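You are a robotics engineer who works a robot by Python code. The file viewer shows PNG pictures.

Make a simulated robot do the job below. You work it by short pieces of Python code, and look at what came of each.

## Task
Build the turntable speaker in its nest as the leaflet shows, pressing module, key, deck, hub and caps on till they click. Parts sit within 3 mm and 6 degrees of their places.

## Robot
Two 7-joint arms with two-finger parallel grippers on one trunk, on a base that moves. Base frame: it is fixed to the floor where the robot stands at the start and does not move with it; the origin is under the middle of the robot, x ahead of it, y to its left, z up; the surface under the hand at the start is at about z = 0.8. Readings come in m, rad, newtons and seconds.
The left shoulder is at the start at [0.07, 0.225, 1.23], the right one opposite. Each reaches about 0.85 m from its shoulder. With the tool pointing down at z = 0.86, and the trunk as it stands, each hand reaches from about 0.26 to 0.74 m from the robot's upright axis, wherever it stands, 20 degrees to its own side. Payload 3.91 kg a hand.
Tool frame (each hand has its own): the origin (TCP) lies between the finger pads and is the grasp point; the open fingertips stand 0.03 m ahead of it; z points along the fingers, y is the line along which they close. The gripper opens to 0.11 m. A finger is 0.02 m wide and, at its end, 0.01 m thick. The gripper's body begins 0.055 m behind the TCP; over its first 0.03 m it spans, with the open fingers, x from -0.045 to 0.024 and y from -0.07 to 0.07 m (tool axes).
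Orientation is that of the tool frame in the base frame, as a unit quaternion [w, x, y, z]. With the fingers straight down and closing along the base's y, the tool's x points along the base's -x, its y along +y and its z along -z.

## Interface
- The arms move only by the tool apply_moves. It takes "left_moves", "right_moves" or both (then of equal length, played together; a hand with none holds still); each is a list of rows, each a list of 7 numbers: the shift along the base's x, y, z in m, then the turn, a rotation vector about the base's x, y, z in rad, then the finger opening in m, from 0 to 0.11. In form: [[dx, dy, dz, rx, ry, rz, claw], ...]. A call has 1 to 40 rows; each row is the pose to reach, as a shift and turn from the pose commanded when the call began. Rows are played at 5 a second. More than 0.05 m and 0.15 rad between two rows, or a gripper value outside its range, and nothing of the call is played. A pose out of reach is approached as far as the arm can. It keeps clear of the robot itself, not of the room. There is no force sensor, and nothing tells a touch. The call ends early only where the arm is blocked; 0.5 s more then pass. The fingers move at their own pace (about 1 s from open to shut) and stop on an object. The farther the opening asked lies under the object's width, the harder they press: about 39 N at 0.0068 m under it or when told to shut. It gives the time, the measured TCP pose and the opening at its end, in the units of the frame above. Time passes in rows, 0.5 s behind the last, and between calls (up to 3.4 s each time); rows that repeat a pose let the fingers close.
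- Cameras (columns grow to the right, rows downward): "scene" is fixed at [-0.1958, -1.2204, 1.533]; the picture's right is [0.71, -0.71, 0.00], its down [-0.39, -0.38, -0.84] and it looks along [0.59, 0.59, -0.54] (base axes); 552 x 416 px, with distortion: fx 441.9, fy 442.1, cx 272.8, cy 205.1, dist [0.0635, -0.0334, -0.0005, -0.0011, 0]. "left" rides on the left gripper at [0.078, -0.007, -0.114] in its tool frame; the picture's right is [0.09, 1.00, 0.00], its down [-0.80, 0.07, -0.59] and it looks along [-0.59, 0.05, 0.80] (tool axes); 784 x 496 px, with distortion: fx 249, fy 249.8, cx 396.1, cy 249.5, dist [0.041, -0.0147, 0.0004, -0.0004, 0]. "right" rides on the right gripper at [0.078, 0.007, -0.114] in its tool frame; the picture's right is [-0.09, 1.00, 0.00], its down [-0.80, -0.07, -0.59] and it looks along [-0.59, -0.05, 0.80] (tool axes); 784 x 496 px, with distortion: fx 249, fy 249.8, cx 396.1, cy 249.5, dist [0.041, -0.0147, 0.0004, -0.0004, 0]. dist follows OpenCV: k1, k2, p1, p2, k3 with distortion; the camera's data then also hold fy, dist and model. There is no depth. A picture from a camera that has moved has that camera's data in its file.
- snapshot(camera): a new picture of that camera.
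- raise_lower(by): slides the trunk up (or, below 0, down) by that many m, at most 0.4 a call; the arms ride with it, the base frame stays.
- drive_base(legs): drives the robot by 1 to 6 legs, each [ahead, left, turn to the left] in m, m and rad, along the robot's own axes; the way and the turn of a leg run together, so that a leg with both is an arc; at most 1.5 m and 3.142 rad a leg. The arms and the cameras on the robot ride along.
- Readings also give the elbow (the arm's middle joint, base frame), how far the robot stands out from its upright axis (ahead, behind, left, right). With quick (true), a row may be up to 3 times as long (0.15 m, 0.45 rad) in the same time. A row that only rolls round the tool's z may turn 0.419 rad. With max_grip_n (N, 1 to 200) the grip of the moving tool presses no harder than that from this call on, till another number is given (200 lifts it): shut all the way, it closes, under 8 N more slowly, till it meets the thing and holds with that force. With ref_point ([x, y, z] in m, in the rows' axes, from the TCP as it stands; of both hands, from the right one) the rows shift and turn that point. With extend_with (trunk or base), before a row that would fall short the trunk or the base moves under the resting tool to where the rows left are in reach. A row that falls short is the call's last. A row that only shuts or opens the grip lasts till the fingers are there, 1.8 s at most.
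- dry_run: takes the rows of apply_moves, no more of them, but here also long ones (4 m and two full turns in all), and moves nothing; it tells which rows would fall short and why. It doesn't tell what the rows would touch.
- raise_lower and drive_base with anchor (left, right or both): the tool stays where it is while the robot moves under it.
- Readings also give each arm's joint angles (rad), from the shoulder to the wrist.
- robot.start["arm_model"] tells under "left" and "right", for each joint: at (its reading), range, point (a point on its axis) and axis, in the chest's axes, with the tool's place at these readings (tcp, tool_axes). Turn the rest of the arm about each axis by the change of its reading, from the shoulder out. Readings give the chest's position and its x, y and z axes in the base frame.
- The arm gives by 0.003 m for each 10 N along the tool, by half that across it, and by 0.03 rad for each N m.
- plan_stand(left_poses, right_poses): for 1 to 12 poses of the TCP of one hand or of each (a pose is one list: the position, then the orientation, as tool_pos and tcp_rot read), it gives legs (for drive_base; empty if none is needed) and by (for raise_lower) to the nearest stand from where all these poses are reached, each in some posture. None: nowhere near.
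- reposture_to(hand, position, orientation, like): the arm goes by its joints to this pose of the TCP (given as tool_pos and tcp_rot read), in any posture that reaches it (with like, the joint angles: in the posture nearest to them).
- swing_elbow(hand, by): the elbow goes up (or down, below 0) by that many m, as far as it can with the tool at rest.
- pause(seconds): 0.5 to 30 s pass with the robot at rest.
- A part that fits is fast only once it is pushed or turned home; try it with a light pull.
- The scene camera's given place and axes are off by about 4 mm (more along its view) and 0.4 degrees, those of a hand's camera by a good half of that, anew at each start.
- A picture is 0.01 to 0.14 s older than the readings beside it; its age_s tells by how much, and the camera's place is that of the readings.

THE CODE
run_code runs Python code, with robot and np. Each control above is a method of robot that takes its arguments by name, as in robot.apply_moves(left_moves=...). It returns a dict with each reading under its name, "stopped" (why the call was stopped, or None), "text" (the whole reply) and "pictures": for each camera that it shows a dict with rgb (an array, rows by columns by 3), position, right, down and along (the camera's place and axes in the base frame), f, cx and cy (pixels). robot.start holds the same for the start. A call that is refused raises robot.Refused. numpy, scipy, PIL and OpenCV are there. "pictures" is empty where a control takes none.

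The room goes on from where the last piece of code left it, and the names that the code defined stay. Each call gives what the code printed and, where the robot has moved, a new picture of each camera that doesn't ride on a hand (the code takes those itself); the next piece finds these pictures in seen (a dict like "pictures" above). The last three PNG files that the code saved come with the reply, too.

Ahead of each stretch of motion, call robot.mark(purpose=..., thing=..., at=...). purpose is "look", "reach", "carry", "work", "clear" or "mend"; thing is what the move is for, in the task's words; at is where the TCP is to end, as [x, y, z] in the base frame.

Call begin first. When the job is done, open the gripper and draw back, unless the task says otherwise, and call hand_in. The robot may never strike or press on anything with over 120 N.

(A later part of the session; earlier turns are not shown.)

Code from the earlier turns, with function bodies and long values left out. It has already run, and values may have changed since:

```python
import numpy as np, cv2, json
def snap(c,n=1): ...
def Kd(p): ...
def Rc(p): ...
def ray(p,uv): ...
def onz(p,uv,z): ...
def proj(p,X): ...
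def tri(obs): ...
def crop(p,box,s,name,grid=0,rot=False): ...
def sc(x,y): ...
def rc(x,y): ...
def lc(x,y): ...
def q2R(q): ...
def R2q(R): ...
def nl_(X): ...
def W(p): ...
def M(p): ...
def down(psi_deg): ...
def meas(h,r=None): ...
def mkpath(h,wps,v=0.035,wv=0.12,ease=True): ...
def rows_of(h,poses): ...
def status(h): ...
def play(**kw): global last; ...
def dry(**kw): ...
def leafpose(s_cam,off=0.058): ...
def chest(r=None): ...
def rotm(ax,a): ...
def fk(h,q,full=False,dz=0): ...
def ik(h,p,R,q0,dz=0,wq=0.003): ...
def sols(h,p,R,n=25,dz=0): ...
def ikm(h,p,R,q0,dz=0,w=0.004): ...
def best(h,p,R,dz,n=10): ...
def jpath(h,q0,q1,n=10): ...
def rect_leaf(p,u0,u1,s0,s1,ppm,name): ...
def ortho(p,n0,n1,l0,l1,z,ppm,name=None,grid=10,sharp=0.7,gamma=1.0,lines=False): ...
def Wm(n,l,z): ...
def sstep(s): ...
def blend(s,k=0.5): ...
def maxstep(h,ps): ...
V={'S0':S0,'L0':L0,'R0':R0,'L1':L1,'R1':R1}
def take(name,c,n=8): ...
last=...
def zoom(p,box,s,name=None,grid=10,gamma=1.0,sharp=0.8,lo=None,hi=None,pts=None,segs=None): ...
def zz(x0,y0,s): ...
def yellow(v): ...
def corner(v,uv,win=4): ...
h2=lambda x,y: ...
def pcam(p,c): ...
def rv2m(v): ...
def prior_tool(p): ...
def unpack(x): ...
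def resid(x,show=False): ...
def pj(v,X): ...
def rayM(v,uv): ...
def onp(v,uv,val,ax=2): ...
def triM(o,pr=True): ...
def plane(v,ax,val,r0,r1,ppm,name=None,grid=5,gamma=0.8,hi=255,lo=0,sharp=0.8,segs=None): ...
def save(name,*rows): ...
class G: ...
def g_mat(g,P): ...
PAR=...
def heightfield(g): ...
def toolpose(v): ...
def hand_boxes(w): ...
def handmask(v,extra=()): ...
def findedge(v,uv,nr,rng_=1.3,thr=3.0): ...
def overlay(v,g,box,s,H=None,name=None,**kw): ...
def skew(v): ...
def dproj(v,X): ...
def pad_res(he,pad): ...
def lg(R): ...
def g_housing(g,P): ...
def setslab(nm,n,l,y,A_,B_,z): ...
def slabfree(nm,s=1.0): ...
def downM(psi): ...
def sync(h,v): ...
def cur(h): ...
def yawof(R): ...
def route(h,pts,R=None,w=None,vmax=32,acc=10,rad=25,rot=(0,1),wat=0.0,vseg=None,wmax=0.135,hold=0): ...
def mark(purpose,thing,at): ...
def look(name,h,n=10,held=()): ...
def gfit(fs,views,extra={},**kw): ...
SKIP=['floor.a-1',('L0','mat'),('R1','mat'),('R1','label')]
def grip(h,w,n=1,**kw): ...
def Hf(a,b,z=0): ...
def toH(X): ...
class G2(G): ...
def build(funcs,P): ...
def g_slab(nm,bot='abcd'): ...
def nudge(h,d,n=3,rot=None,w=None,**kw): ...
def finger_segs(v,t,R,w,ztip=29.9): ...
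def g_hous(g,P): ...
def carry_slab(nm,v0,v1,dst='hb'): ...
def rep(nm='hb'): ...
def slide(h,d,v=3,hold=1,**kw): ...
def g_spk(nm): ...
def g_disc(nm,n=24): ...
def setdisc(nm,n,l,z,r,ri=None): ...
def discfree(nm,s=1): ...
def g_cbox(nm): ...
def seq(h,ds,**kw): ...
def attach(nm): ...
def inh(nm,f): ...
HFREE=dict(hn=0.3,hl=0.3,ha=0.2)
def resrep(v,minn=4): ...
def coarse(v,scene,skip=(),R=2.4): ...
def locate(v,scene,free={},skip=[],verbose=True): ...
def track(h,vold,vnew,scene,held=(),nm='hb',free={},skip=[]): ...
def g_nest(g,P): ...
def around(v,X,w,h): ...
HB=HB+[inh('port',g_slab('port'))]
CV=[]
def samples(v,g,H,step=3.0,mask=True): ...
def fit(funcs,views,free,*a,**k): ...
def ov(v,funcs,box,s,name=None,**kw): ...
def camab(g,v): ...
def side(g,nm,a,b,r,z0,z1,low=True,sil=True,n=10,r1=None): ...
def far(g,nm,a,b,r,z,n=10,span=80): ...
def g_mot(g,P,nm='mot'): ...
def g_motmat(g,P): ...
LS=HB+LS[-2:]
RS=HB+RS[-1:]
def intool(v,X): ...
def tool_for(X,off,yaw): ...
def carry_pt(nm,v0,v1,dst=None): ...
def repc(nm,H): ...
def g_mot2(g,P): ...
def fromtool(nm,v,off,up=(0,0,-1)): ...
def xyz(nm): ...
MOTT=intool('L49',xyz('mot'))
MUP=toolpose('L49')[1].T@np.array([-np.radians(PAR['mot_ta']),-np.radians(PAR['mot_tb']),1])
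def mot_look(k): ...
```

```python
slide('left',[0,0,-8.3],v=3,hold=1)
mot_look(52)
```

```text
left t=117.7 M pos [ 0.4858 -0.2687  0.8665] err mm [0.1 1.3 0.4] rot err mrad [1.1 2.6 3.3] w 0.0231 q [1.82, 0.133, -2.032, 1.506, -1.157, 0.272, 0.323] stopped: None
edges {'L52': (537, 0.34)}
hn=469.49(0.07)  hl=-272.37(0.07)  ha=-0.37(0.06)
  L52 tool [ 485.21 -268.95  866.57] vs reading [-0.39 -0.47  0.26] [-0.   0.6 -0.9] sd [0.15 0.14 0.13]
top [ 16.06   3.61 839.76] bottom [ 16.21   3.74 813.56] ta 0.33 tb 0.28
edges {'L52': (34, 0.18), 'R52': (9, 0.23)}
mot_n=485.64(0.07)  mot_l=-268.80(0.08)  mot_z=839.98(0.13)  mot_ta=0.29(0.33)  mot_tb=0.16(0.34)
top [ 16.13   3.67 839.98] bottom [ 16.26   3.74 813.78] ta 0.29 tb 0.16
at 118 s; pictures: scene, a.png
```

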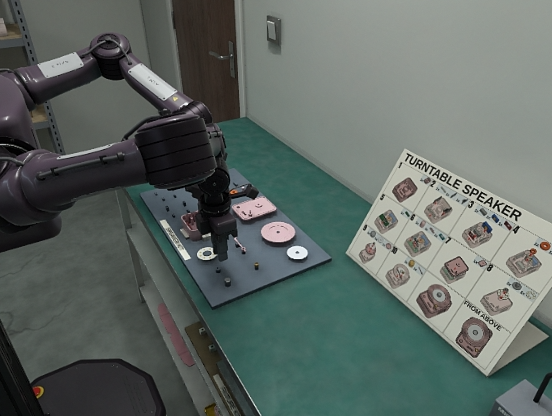

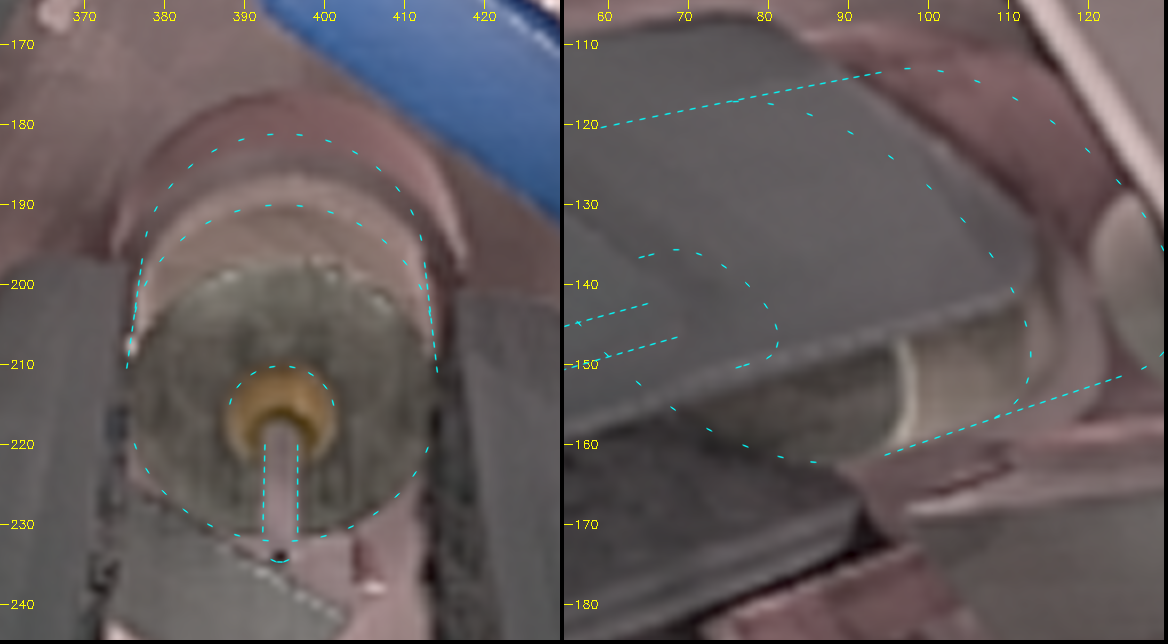

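```python
X=triM({'L47':(503.5,265.3),'L38':(589.5,291.5)})
def g_ring(nm,n=20):
    def f(g,P):
        z=P[nm+'_z']; g.frame(P[nm+'_n'],P[nm+'_l'],0,P.get(nm+'_ta',0),P.get(nm+'_tb',0),z)
        g.cyl(nm,0,0,P[nm+'_r'],z,P.get(nm+'_ri'),n=n); side(g,nm,0,0,P[nm+'_r'],z-P[nm+'_H'],z,sil=False,n=10)
    return f
setdisc('org',X[0],X[1],X[2],11,4.4); PAR['org_H']=3.5
vs=['L47','L48','L38','L39','L28','L33']
fit([g_ring('org')],vs,dict(discfree('org'),org_H=1),pose_free=[],rngs=(2,1.5,1,1),occl=False)
save('a.png',[ov(v,[g_ring('org')],around(v,xyz('org'),70,60),7) for v in vs[:2]],[ov(v,[g_ring('org')],around(v,xyz('org'),70,60),7) for v in vs[2:5:2]])
```

```text
[ 618.  -145.9  814.4] {'L47': [0.2, 0.2], 'L38': [-0.0, -0.2]}
edges {'L47': (41, 0.29), 'L48': (50, 0.33), 'L38': (10, 0.37), 'L28': (21, 0.6), 'L33': (18, 0.19)}
org_n=617.84(0.03)  org_l=-146.01(0.10)  org_z=814.32(0.12)  org_r=11.37(0.04)  org_ri=4.34(0.04)  org_H=5.06(0.11)
at 118 s; pictures: a.png
```

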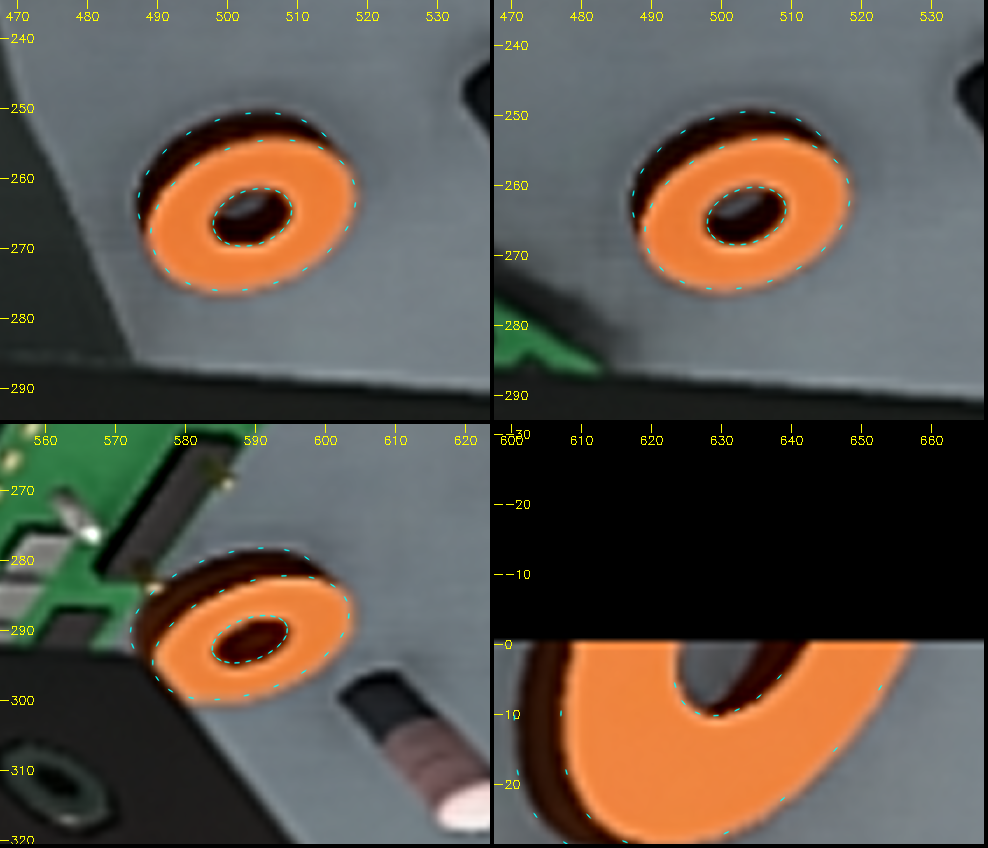

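```python
save('a.png',[zoom(V['L33'],(485,35,670,140),6,gamma=0.9)],[zoom(V['L28'],(475,35,660,140),6,gamma=0.9)])
save('b.png',[zoom(V['L38'],(525,225,645,330),8,gamma=0.9)])
save('c.png',[zoom(V['L51'],(0,0,784,330),1.6,grid=50)],[zoom(V['L47'],(520,230,580,280),10),zoom(V['L38'],(590,285,650,335),10)])
```

```text
at 118 s; pictures: a.png, b.png, c.png
```

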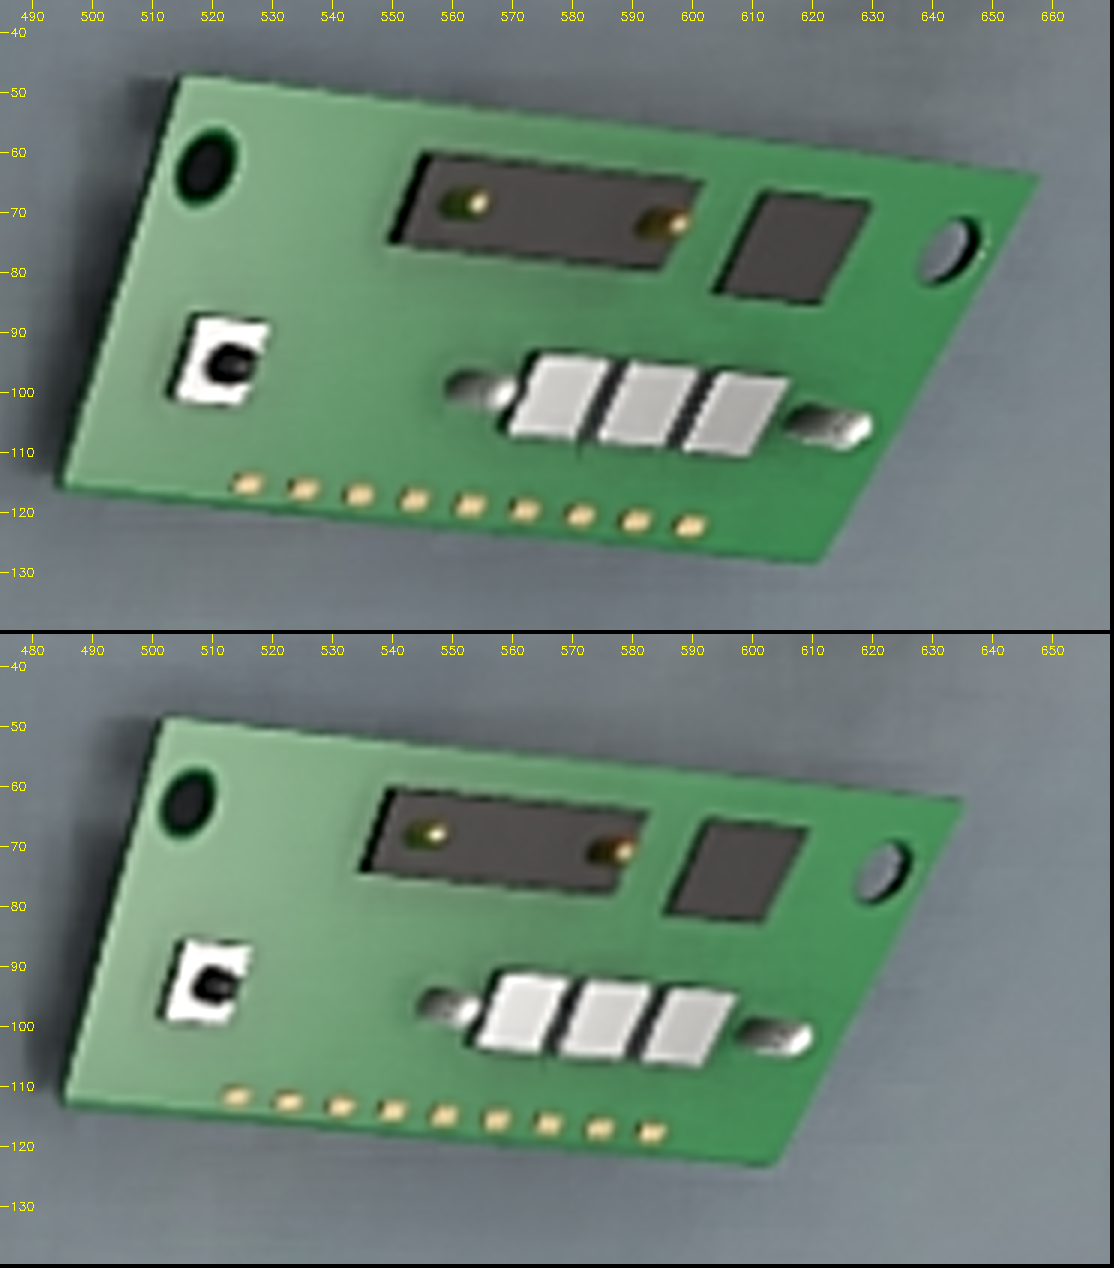

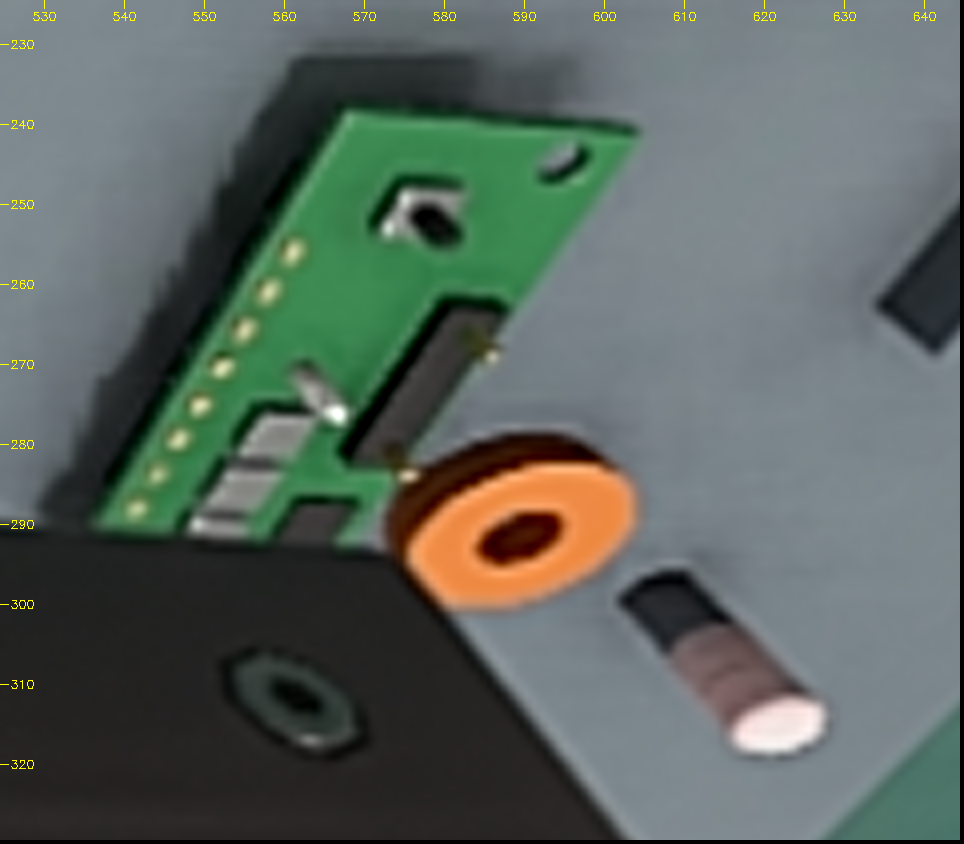

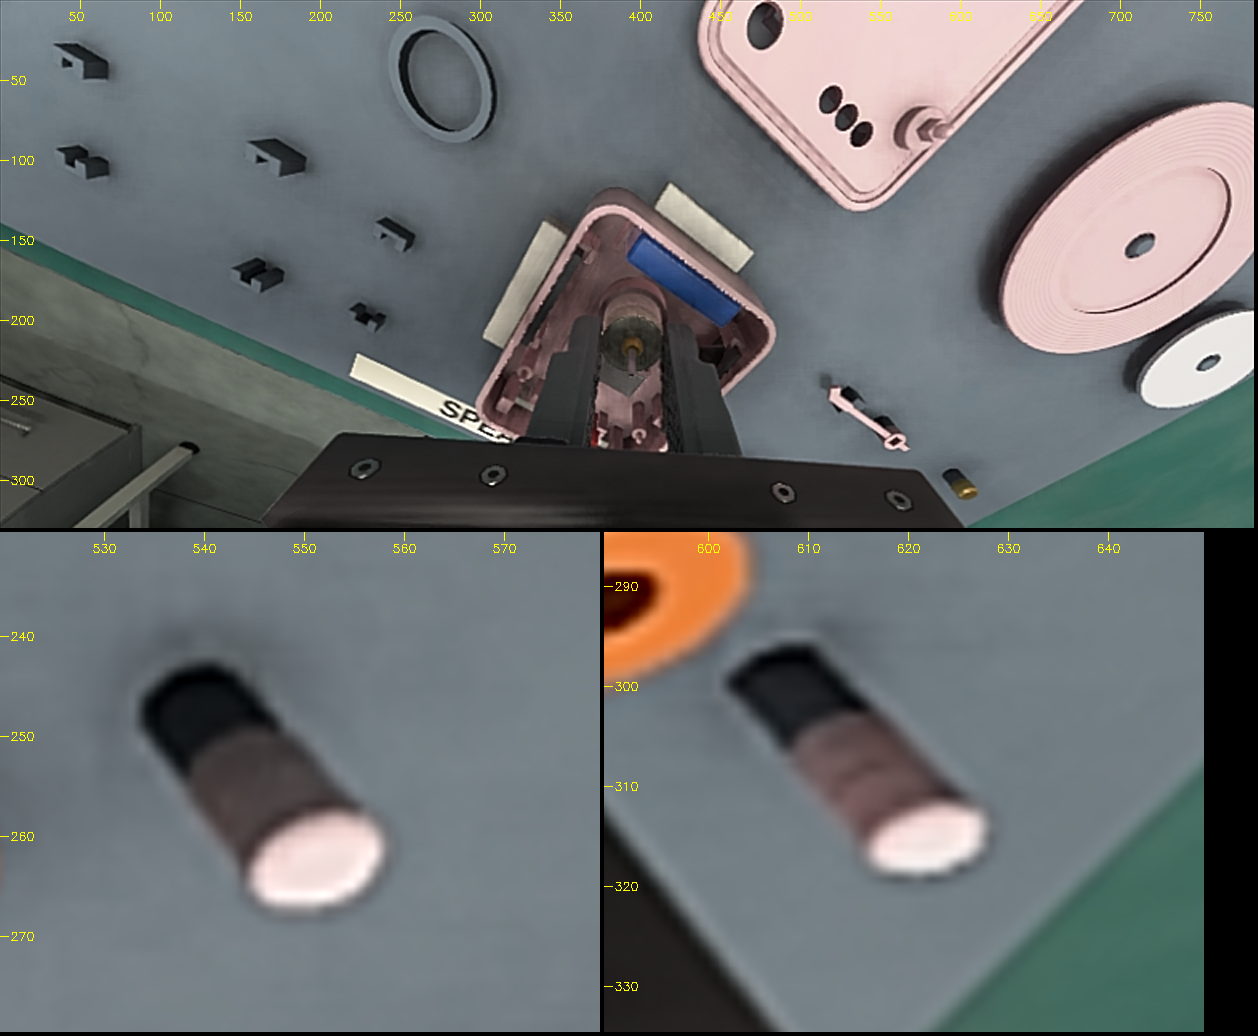

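```python
A=triM({'L33':(514.8,47.3),'L28':(502,48.4),'L38':(604.3,241)})
B=triM({'L33':(495.2,115.6),'L28':(485.3,112.6),'L38':(568,238.2)})
zb=(A[2]+B[2])/2
C=onp('L33',(658,63.8),zb); D=onp('L33',(621,128.6),zb); print(C,D)
print('holes',onp('L33',(519,62.5),zb),onp('L33',(643,76.3),zb))
print('stem',triM({'L33':(523.5,95.5),'L28':(511,93.5),'L38':(579,253)}))
print('pin1',triM({'L33':(564,68.5),'L28':(547,68),'L38':(586,269)}))
print('pin2',triM({'L33':(598,72),'L28':(578.5,70.8),'L38':(575.5,284)}))
print('peg1',triM({'L33':(568,100),'L28':(552,97.5),'L38':(566.3,276.3)}))
K=triM({'L47':(551.3,262.2),'L38':(621.8,315)})
print(onp('L47',(540.5,248),809.6),onp('L38',(607.5,299.5),809.6))
```

```text
[594.1 -88.5 819.8] {'L33': [0.3, -0.3], 'L28': [0.0, 0.4], 'L38': [0.1, -0.2]}
[566.3 -88.5 819.7] {'L33': [-0.3, 0.1], 'L28': [-0.0, -0.2], 'L38': [-0.1, 0.2]}
[ 594.01 -158.37  819.74] [ 565.66 -158.29  819.74]
holes [588.83 -92.45 819.74] [ 588.68 -154.47  819.74]
[576.5 -97.7 824.8] {'L33': [0.0, 0.1], 'L28': [-0.2, -0.1], 'L38': [-0.1, 0.1]}
stem [576.46941213 -97.67645351 824.80611133]
[ 588.2 -111.1  826.5] {'L33': [-0.0, 0.0], 'L28': [0.1, 0.0], 'L38': [0.0, -0.0]}
pin1 [ 588.17944709 -111.09247505  826.49037845]
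[ 588.2 -127.3  826.5] {'L33': [-0.0, 0.0], 'L28': [0.2, 0.1], 'L38': [0.0, -0.1]}
pin2 [ 588.2136381  -127.28083886  826.50765509]
[ 576.4 -119.2  826.8] {'L33': [0.3, 0.4], 'L28': [0.3, -0.1], 'L38': [0.1, -0.3]}
peg1 [ 576.38152623 -119.17604215  826.83205762]
[ 644.9 -158.2  828.8] {'L47': [0.4, 0.3], 'L38': [-0.1, -0.4]}
[ 644.87 -159.84  809.6 ] [ 646.35 -159.63  809.6 ]
at 118 s; pictures: none, as the robot has not moved
```

```python
mark('clear','motor',[485.5,-269,897])
grip('left',29,max_grip_n=16)
look('L53','left'); locate('L53',HB,HFREE)
fit([g_mot],['L53'],{'mot_n':0.4,'mot_l':0.4,'mot_z':0.3,'mot_ta':0.3,'mot_tb':0.3},pose_free=[],rngs=(1.5,1,0.9),skip=['mot_body'],occl=HB,thr=2); repc('mot',26.2)
print(last['left_width'])
if last['left_width']>0.027:
    sync('left','L53'); p0=cur('left')[0]
    tgt=[PAR['org_n'],PAR['org_l'],843.6]
    p=route('left',[[p0[0],p0[1],903],[tgt[0],tgt[1],895],tgt],180,w=34,wat=0.25,rad=[9,25],rot=(0.15,0.8),vseg=[14,36,12],hold=2)
    mark('reach','orange ring',tgt); play(left=p)
    look('L54','left')
    save('a.png',[zoom(V['L54'],(0,0,784,330),1.6,grid=50)],[ov('L54',[g_ring('org')]+LS,(300,130,500,280),5)])
```

```text
left t=118.9 M pos [ 0.4857 -0.2685  0.8663] err mm [-0.   1.5  0.2] rot err mrad [-1.1 -2.6  1.3] w 0.0343 q [1.82, 0.134, -2.032, 1.513, -1.154, 0.265, 0.326] stopped: None
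edges {'L53': (623, 0.37)}
hn=469.48(0.07)  hl=-272.37(0.07)  ha=-0.40(0.06)
  L53 tool [ 485.09 -268.8   866.34] vs reading [-0.13 -0.48 -0.5 ] [0.4 0.2 0.2] sd [0.15 0.14 0.13]
edges {'L53': (45, 0.36)}
mot_n=485.52(0.13)  mot_l=-268.83(0.10)  mot_z=840.08(0.25)  mot_ta=0.17(0.25)  mot_tb=0.23(0.25)
top [ 16.01   3.66 840.08] bottom [ 16.09   3.76 813.88] ta 0.17 tb 0.23
0.0343
left t=122.0 M pos [ 0.6167 -0.1454  0.8422] err mm [-1.1  0.6 -1.4] rot err mrad [2.  0.3 1.4] w 0.0334 q [1.723, 0.145, -2.21, 0.955, -1.127, 0.466, -0.709] stopped: None
at 122 s; pictures: scene, a.png
```

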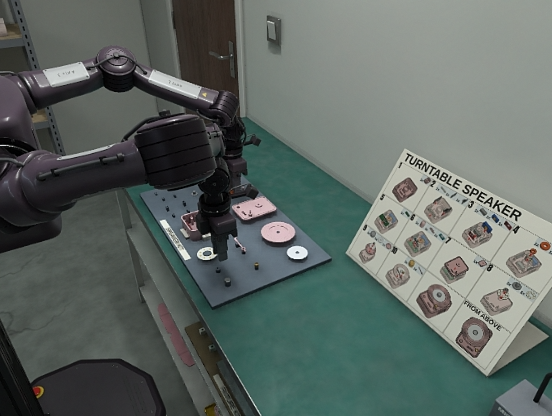

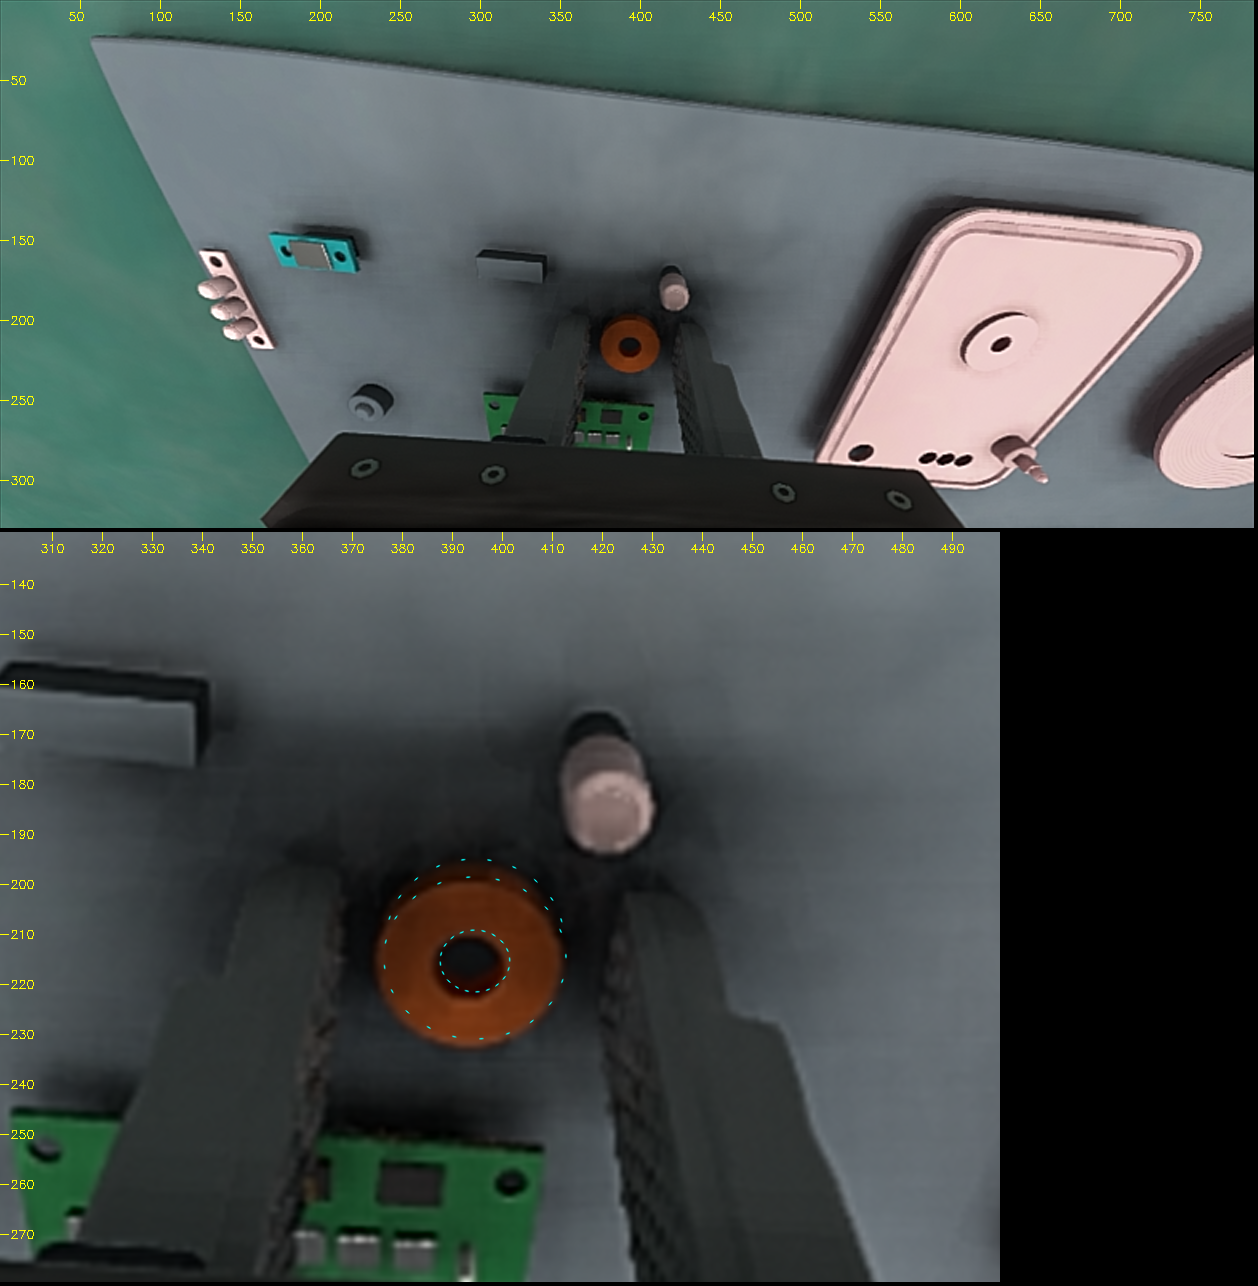

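```python
def g_pcb(nm='pcb',parts=True):
    def f(g,P):
        z=P[nm+'_z']; g.frame(P[nm+'_n'],P[nm+'_l'],P[nm+'_y'],P.get(nm+'_ta',0),P.get(nm+'_tb',0),z)
        A,B=P['pb_A']/2,P['pb_B']/2
        g.rect(nm+'_top',-A,A,-B,B,z); g.sol.append((nm,[g.T(a,b,z) for a,b in ((-A,-B),(A,-B),(A,B),(-A,B))],None))
        for s_ in (1,-1): g.arc(nm+'_hole%+d'%s_,P['pb_ha'],s_*P['pb_hb'],z,P['pb_hr'],n=10)
        def bx(k,a,b,ha,hb,h):
            g.rect(nm+'_'+k,a-ha,a+ha,b-hb,b+hb,z+h); g.sol.append((nm+k,[g.T(a+x,b+y,z+h) for x,y in ((-ha,-hb),(ha,-hb),(ha,hb),(-ha,hb))],None))
        bx('sock',P['pb_sa'],P['pb_sb'],P['pb_sA'],P['pb_sB'],P['pb_sh'])
        bx('chip',P['pb_ca'],P['pb_cb'],P['pb_cA'],P['pb_cA'],P['pb_ch'])
        bx('sw',P['pb_wa'],P['pb_wb'],P['pb_wA'],P['pb_wA'],P['pb_wh'])
        for i in (-1,0,1): bx('pad',P['pb_pa'],P['pb_pb']+i*P['pb_pp'],P['pb_pA'],P['pb_pA'],P['pb_ph'])
    return f
PAR.update(pcb_n=580.05,pcb_l=-123.42,pcb_z=819.75,pcb_y=-0.15,pb_A=28,pb_B=69.9,pb_ha=8.7,pb_hb=31,pb_hr=2.0)
def rel(v,uv,h):
    X=onp(v,uv,819.75+h); return np.round(X[:2]-[580.05,-123.42],2)
print('sock',[rel('L33',uv,2) for uv in [(556.5,60),(602,65),(594.5,79.7),(551.5,75)]])
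print('chip',[rel('L33',uv,1) for uv in [(612,66.5),(630,68.5),(621,85.5),(604.5,83.5)]])
print('sw',[rel('L33',uv,2) for uv in [(517.5,87),(529.5,88.3),(524.5,102.3),(513.7,101.3)]])
print('pads',[rel('L33',uv,2) for uv in [(575,93.5),(586,94.7),(580.5,108),(569.3,107),(604.7,96.5),(616.3,97.5),(609.3,110.5),(598.3,109.5)]])
```

```text
sock [array([11.03, 14.78]), array([11.01, -7.33]), array([ 5.28, -7.04]), array([ 5.38, 14.43])]
chip [array([ 10.92, -13.03]), array([ 10.94, -22.02]), array([  4.13, -21.95]), array([  4.23, -13.42])]
sw [array([-0.54, 28.76]), array([-0.59, 22.68]), array([-6.5 , 22.73]), array([-6.51, 28.33])]
pads [array([-0.89, -0.64]), array([-0.93, -6.32]), array([-6.67, -6.7 ]), array([-6.7, -0.8]), array([ -0.91, -15.99]), array([ -0.84, -21.99]), array([ -6.56, -21.94]), array([ -6.59, -16.09])]
at 122 s; pictures: none, as the robot has not moved
```

```python
PAR.update(pb_sa=8.15,pb_sb=3.7,pb_sA=2.85,pb_sB=10.9,pb_sh=2,pb_ca=7.55,pb_cb=-17.6,pb_cA=3.9,pb_ch=1,pb_wa=-3.55,pb_wb=25.6,pb_wA=2.95,pb_wh=2,pb_pa=-3.75,pb_pb=-11.3,pb_pp=7.7,pb_pA=2.9,pb_ph=2,pb_cB=4.4)
_gp=g_pcb
def g_pcb(nm='pcb'):
    def f(g,P):
        z=P[nm+'_z']; g.frame(P[nm+'_n'],P[nm+'_l'],P[nm+'_y'],P.get(nm+'_ta',0),P.get(nm+'_tb',0),z)
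        A,B=P['pb_A']/2,P['pb_B']/2
        g.rect(nm+'_top',-A,A,-B,B,z); g.sol.append((nm,[g.T(a,b,z) for a,b in ((-A,-B),(A,-B),(A,B),(-A,B))],None))
        for s_ in (1,-1): g.arc(nm+'_hole%+d'%s_,P['pb_ha'],s_*P['pb_hb'],z,P['pb_hr'],n=10)
        def bx(k,a,b,ha,hb,h):
            g.rect(nm+'_'+k,a-ha,a+ha,b-hb,b+hb,z+h); g.sol.append((nm+k,[g.T(a+x,b+y,z+h) for x,y in ((-ha,-hb),(ha,-hb),(ha,hb),(-ha,hb))],None))
        bx('sock',P['pb_sa'],P['pb_sb'],P['pb_sA'],P['pb_sB'],P['pb_sh'])
        bx('chip',P['pb_ca'],P['pb_cb'],P['pb_cA'],P['pb_cB'],P['pb_ch'])
        bx('sw',P['pb_wa'],P['pb_wb'],P['pb_wA'],P['pb_wA'],P['pb_wh'])
        for i in (-1,0,1): bx('pad',P['pb_pa'],P['pb_pb']+i*P['pb_pp'],P['pb_pA'],P['pb_pA'],P['pb_ph'])
    return f
PAR['pb_cA']=3.4
PB=[k for k in PAR if k.startswith('pb_')]
CV[:]=['L54']; print(coarse('L54',[g_pcb(),g_ring('org')]+LS))
sc=[g_pcb(),g_ring('org')]+LS
fit(sc,['L28','L33','L38','L39','L47','L48','L54'],dict({k:0.7 for k in PB},pcb_n=1,pcb_l=1,pcb_z=1,pcb_y=0.5,**discfree('org'),org_H=1),pose_free=['L54'],rngs=(1.5,1.2,1,1),skip=SKIP)
print(intool('L54',xyz('org')))
save('a.png',[ov('L33',[g_pcb()],(485,35,670,140),6)],[ov('L54',sc,(290,185,440,290),6,gamma=0.7)])
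```

```text
[-1.33226763e-15 -9.00000000e-01 -1.80000000e+00]
edges {'L28': (782, 0.3), 'L33': (645, 0.25), 'L38': (168, 0.34), 'L39': (136, 0.32), 'L47': (92, 0.23), 'L48': (97, 0.19), 'L54': (135, 0.25)}
pb_A=28.39(0.06)  pb_B=69.77(0.08)  pb_ha=8.87(0.05)  pb_hb=30.93(0.04)  pb_hr=2.28(0.03)  pb_sa=8.32(0.05)  pb_sb=3.97(0.08)  pb_sA=3.05(0.03)  pb_sB=10.85(0.05)  pb_sh=2.59(0.11)  pb_ca=7.88(0.05)  pb_cb=-17.50(0.12)  pb_cA=3.55(0.04)  pb_ch=0.69(0.17)  pb_wa=-3.37(0.06)  pb_wb=25.60(0.10)  pb_wA=2.80(0.04)  pb_wh=2.28(0.16)  pb_pa=-3.45(0.05)  pb_pb=-11.05(0.12)  pb_pp=7.68(0.05)  pb_pA=2.86(0.02)  pb_ph=2.26(0.17)  pb_cB=4.75(0.06)  pcb_n=579.85(0.03)  pcb_l=-123.20(0.04)  pcb_z=820.11(0.06)  pcb_y=-0.17(0.05)  org_n=617.83(0.03)  org_l=-145.84(0.07)  org_z=814.56(0.09)  org_r=11.39(0.03)  org_ri=4.36(0.03)  org_H=5.09(0.10)
  L54 tool [ 617.73 -146.62  841.24] vs reading [-0.07 -0.59 -1.43] [-0.9  0.5 -0.4] sd [0.17 0.17 0.15]
[ 0.14 -0.78 26.68]
at 122 s; pictures: a.png
```

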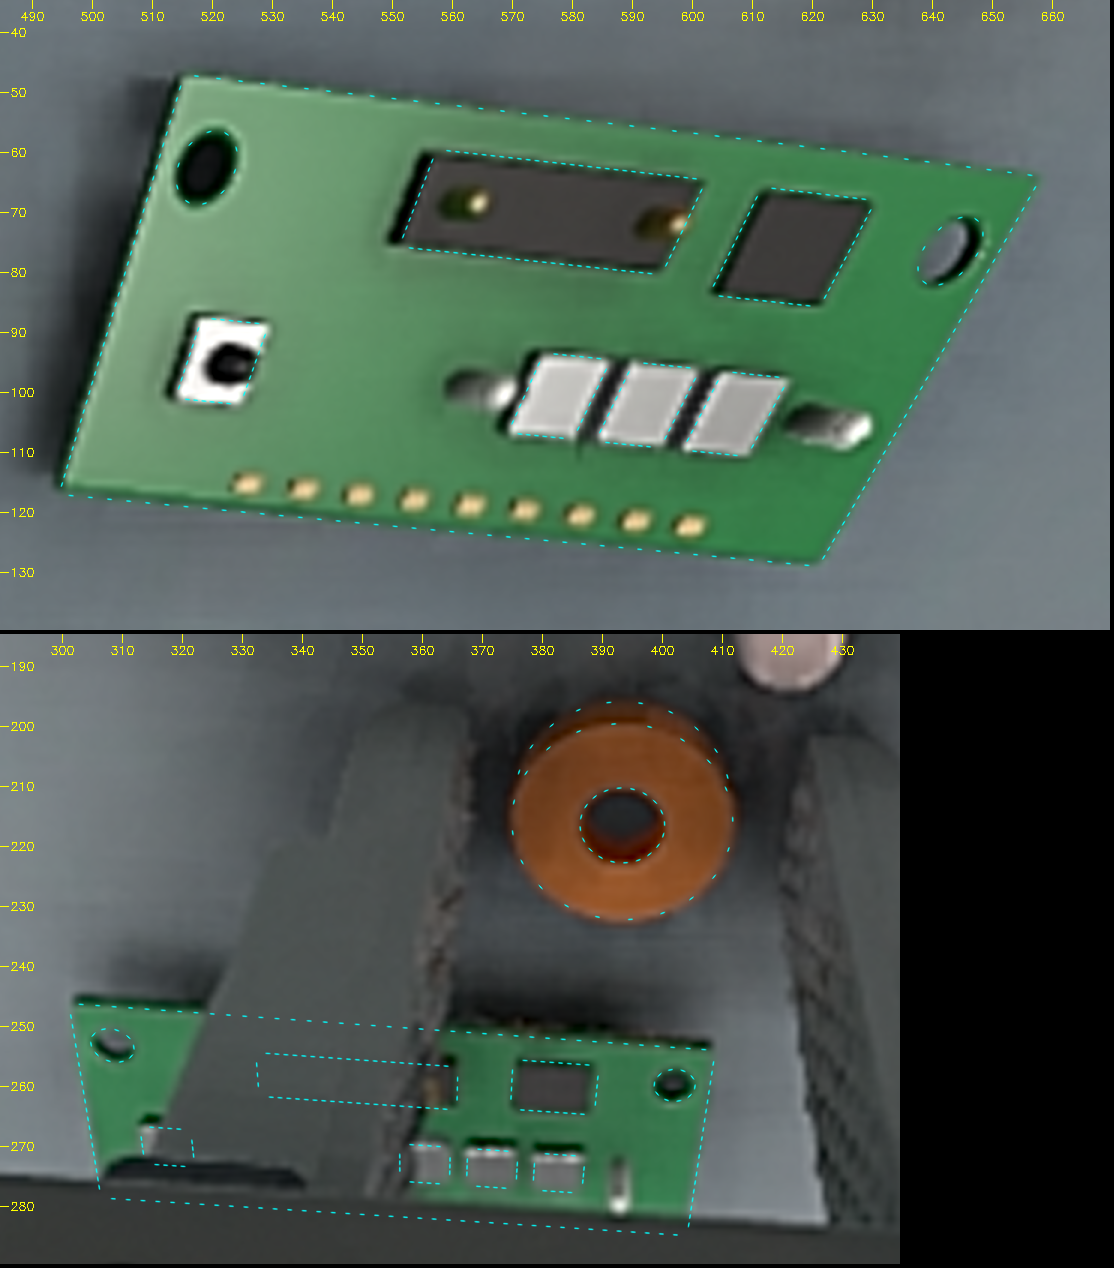

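```python
nudge('left',[0,0.6,0.8],2)
grip('left',18,max_grip_n=12)
look('L55','left')
LB=[g_pcb()]+LS
CV[:]=['L55']; print(coarse('L55',LB)); fit(LB,['L55'],{},skip=SKIP)
fit([g_ring('org')],['L55'],{'org_n':1,'org_l':1,'org_z':0.3},pose_free=[],rngs=(2,1.3,1),occl=False)
print(intool('L55',xyz('org')))
save('a.png',[ov('L55',[g_ring('org')]+LB,(330,175,450,290),8,gamma=0.7)])
```

```text
left t=122.5 M pos [ 0.6177 -0.1464  0.8447] err mm [-0.1 -1.   0.3] rot err mrad [ 0.3 -2.   1.4] w 0.0334 q [1.726, 0.148, -2.21, 0.958, -1.129, 0.466, -0.709] stopped: None
left t=124.1 M pos [ 0.6189 -0.1457  0.8435] err mm [ 1.  -0.3 -0.9] rot err mrad [5.7 2.8 1.4] w 0.0209 q [1.724, 0.141, -2.213, 0.946, -1.133, 0.473, -0.714] stopped: None
[-0.6 -0.3 -1.2]
edges {'L55': (89, 0.34)}
  L55 tool [ 618.32 -145.97  842.72] vs reading [-0.51 -0.57 -1.16] [-0.5  0.2 -0.7] sd [0.18 0.18 0.16]
edges {'L55': (38, 0.14)}
org_n=617.47(0.16)  org_l=-145.88(0.08)  org_z=814.71(0.28)
[-0.74  0.03 28.01]
at 124 s; pictures: scene, a.png
```

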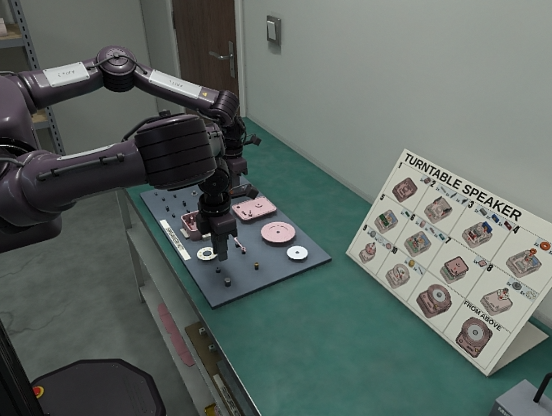

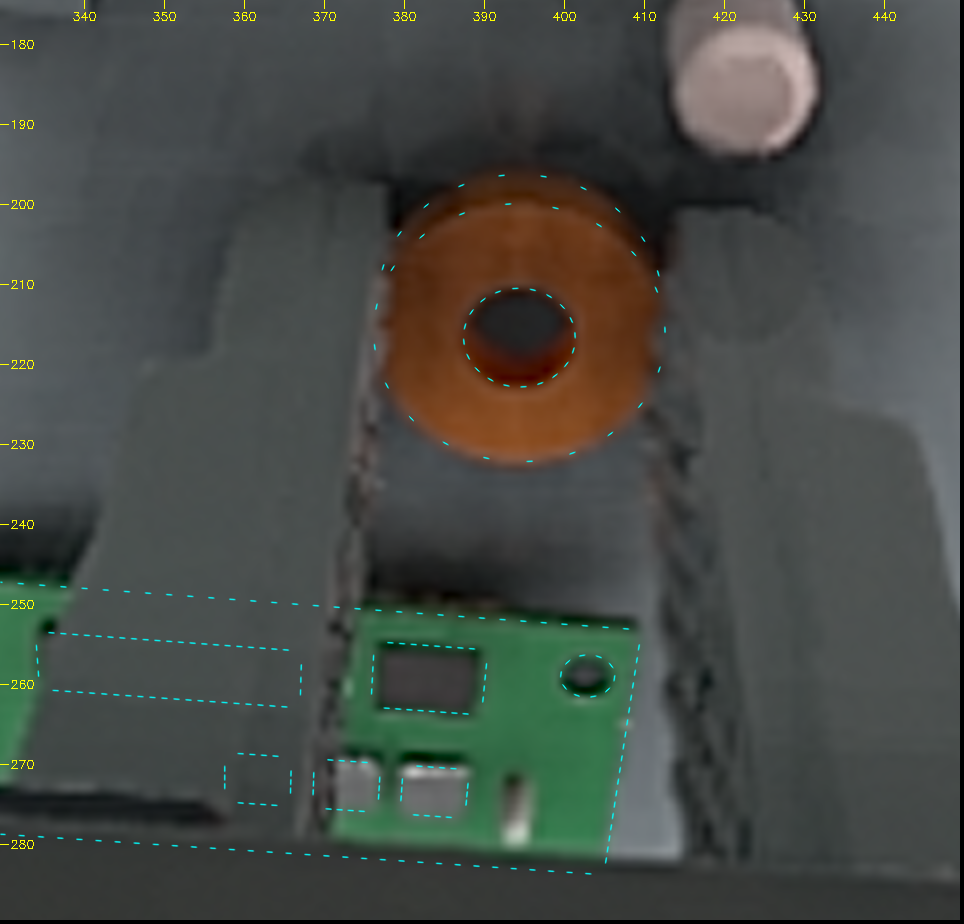

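```python
ORGT=intool('L55',xyz('org'))
attach('mot'); 
def g_motin(g,P):
    inh('mot',g_mot)(g,P)
ax=xyz('mot'); print(ax)
tgt=tool_for([ax[0],ax[1],845.5+5],ORGT,180); print(tgt)
p0=cur('left')[0]
p=route('left',[[p0[0],p0[1],899],[tgt[0],tgt[1],902],tgt],180,rad=[30,7],vseg=[16,36,8],hold=2)
print(len(p))
mark('carry','orange ring',tool_for([ax[0],ax[1],845],ORGT,180))
play(left=p)
def org_look(k):
    L,R='L%d'%k,'R%d'%k
    look(L,'left',held=[(-13,12,-12,12,10,34)]); locate(L,HB,HFREE); V[L]['held']=()
    look(R,'right'); locate(R,RS,verbose=False)
    fromtool('org',L,ORGT); repc('org',5)
    fit([g_ring('org')],[L,R],{'org_n':0.5,'org_l':0.5,'org_z':0.6,'org_ta':1,'org_tb':1},pose_free=[],rngs=(2,1.5,1,0.9),occl=HB,thr=2)
    repc('org',5); repc('mot',26.2)
    sc=[g_ring('org'),g_motin]
    save('a.png',[ov(L,sc,(360,175,430,255),8,gamma=0.7),ov(R,sc,(40,105,130,185),8,gamma=0.7)])
org_look(56)
```

```text
[ 485.5183584  -268.83084448  840.07569975]
[ 486.2583584  -268.80084448  878.51      ]
14
left t=127.2 M pos [ 0.4858 -0.2697  0.8786] err mm [-0.5 -0.9  0.1] rot err mrad [5.7 2.8 1.4] w 0.0209 q [1.799, 0.147, -1.955, 1.489, -1.243, 0.251, -0.236] stopped: None
edges {'L56': (494, 0.28)}
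hn=469.49(0.08)  hl=-272.43(0.08)  ha=-0.34(0.08)
  L56 tool [ 487.13 -270.07  878.64] vs reading [ 1.03 -0.08 -0.03] [-0.4 -0.2 -0.7] sd [0.16 0.11 0.12]
top [ 16.78   2.55 850.63] bottom [ 16.76   2.57 845.63] ta -0.20 tb 0.25
edges {'L56': (36, 0.23), 'R56': (3, 0.19)}
org_n=486.24(0.12)  org_l=-269.96(0.08)  org_z=850.50(0.25)  org_ta=-0.09(0.67)  org_tb=0.22(0.87)
top [ 16.73   2.57 850.5 ] bottom [ 16.73   2.59 845.5 ] ta -0.09 tb 0.22
top [ 16.     3.7  840.08] bottom [ 16.08   3.8  813.88] ta 0.17 tb 0.23
at 127 s; pictures: scene, a.png
```

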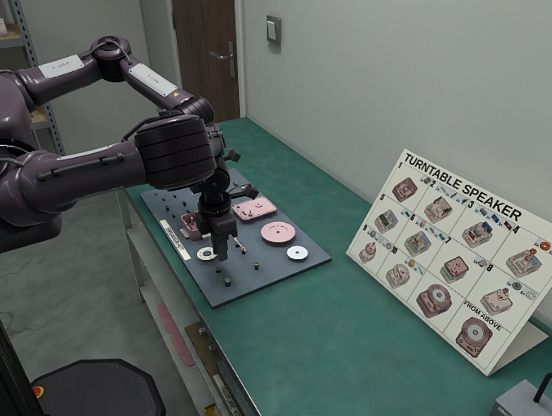

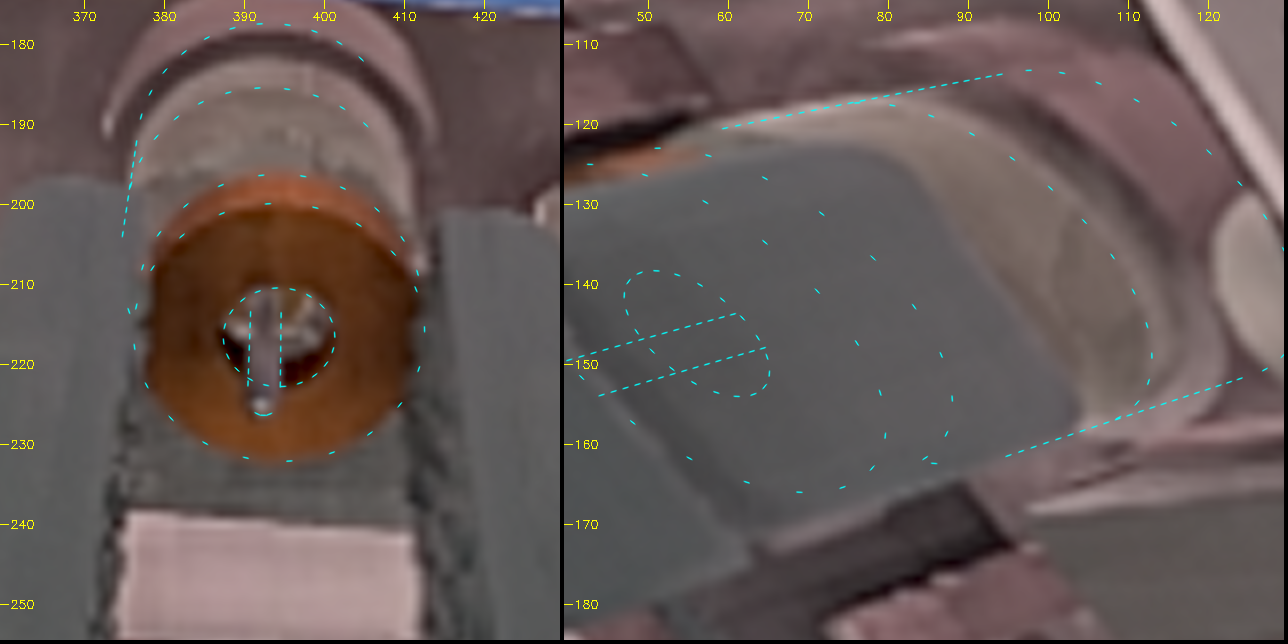

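```python
nudge('left',[-0.6,0.9,-1.2],4)
org_look(57)
```

```text
left t=128.1 M pos [ 0.4864 -0.2679  0.8773] err mm [ 0.8 -0.  -0. ] rot err mrad [5.7 2.8 1.4] w 0.0209 q [1.798, 0.15, -1.957, 1.491, -1.241, 0.25, -0.237] stopped: None
edges {'L57': (486, 0.29)}
hn=469.52(0.08)  hl=-272.40(0.08)  ha=-0.42(0.08)
  L57 tool [ 487.13 -268.65  877.82] vs reading [ 0.47 -0.52  0.05] [-0.9 -0.  -0.3] sd [0.17 0.11 0.12]
top [ 16.74   3.97 849.81] bottom [ 16.72   3.99 844.81] ta -0.21 tb 0.25
edges {'L57': (37, 0.21)}
org_n=486.31(0.24)  org_l=-268.52(0.08)  org_z=849.88(0.45)  org_ta=-0.00(0.72)  org_tb=0.25(0.88)
top [ 16.76   4.   849.88] bottom [ 16.76   4.02 844.88] ta -0.00 tb 0.25
top [ 15.97   3.69 840.08] bottom [ 16.05   3.8  813.88] ta 0.17 tb 0.23
at 128 s; pictures: scene, a.png
```

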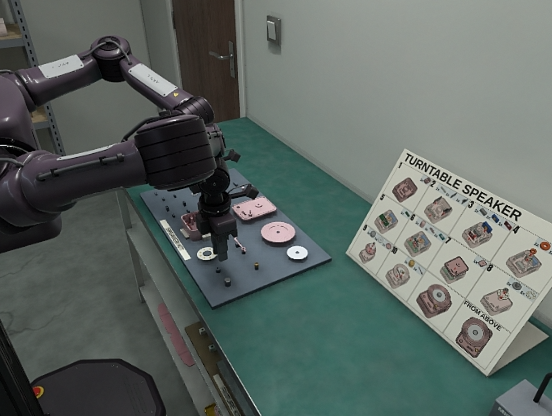

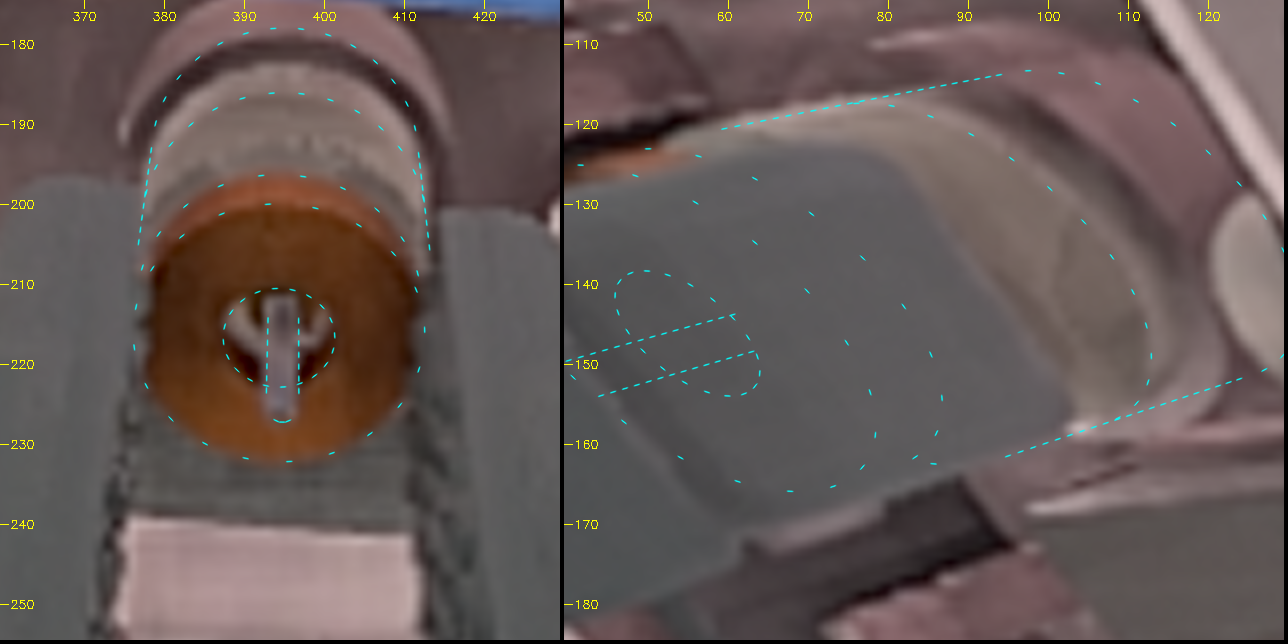

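```python
seq('left',[(-0.6,-0.15,-0.8),(-0.6,-0.15,-2),(-0.6,-0.15,-3.4),(-0.6,-0.15,-4.7),(-0.6,-0.15,-4.7)])
org_look(58)
```

```text
left t=129.2 M pos [ 0.485  -0.269   0.8743] err mm [-0.1 -1.   1.7] rot err mrad [5.9 0.8 1.4] w 0.0209 q [1.791, 0.154, -1.958, 1.496, -1.234, 0.239, -0.234] stopped: None
edges {'L58': (495, 0.3)}
hn=469.44(0.08)  hl=-272.38(0.08)  ha=-0.45(0.08)
  L58 tool [ 485.93 -268.44  873.72] vs reading [ 0.69 -0.16 -0.27] [-1.1 -0.  -0.2] sd [0.16 0.11 0.11]
top [ 15.67   4.12 845.71] bottom [ 15.66   4.13 840.71] ta -0.10 tb 0.19
edges {'L58': (38, 0.26), 'R58': (3, 0.09)}
org_n=485.07(0.16)  org_l=-268.44(0.08)  org_z=845.71(0.32)  org_ta=-0.12(0.71)  org_tb=0.27(0.89)
top [ 15.59   4.06 845.71] bottom [ 15.58   4.08 840.71] ta -0.12 tb 0.27
top [ 16.05   3.67 840.08] bottom [ 16.12   3.78 813.88] ta 0.17 tb 0.23
at 129 s; pictures: scene, a.png
```

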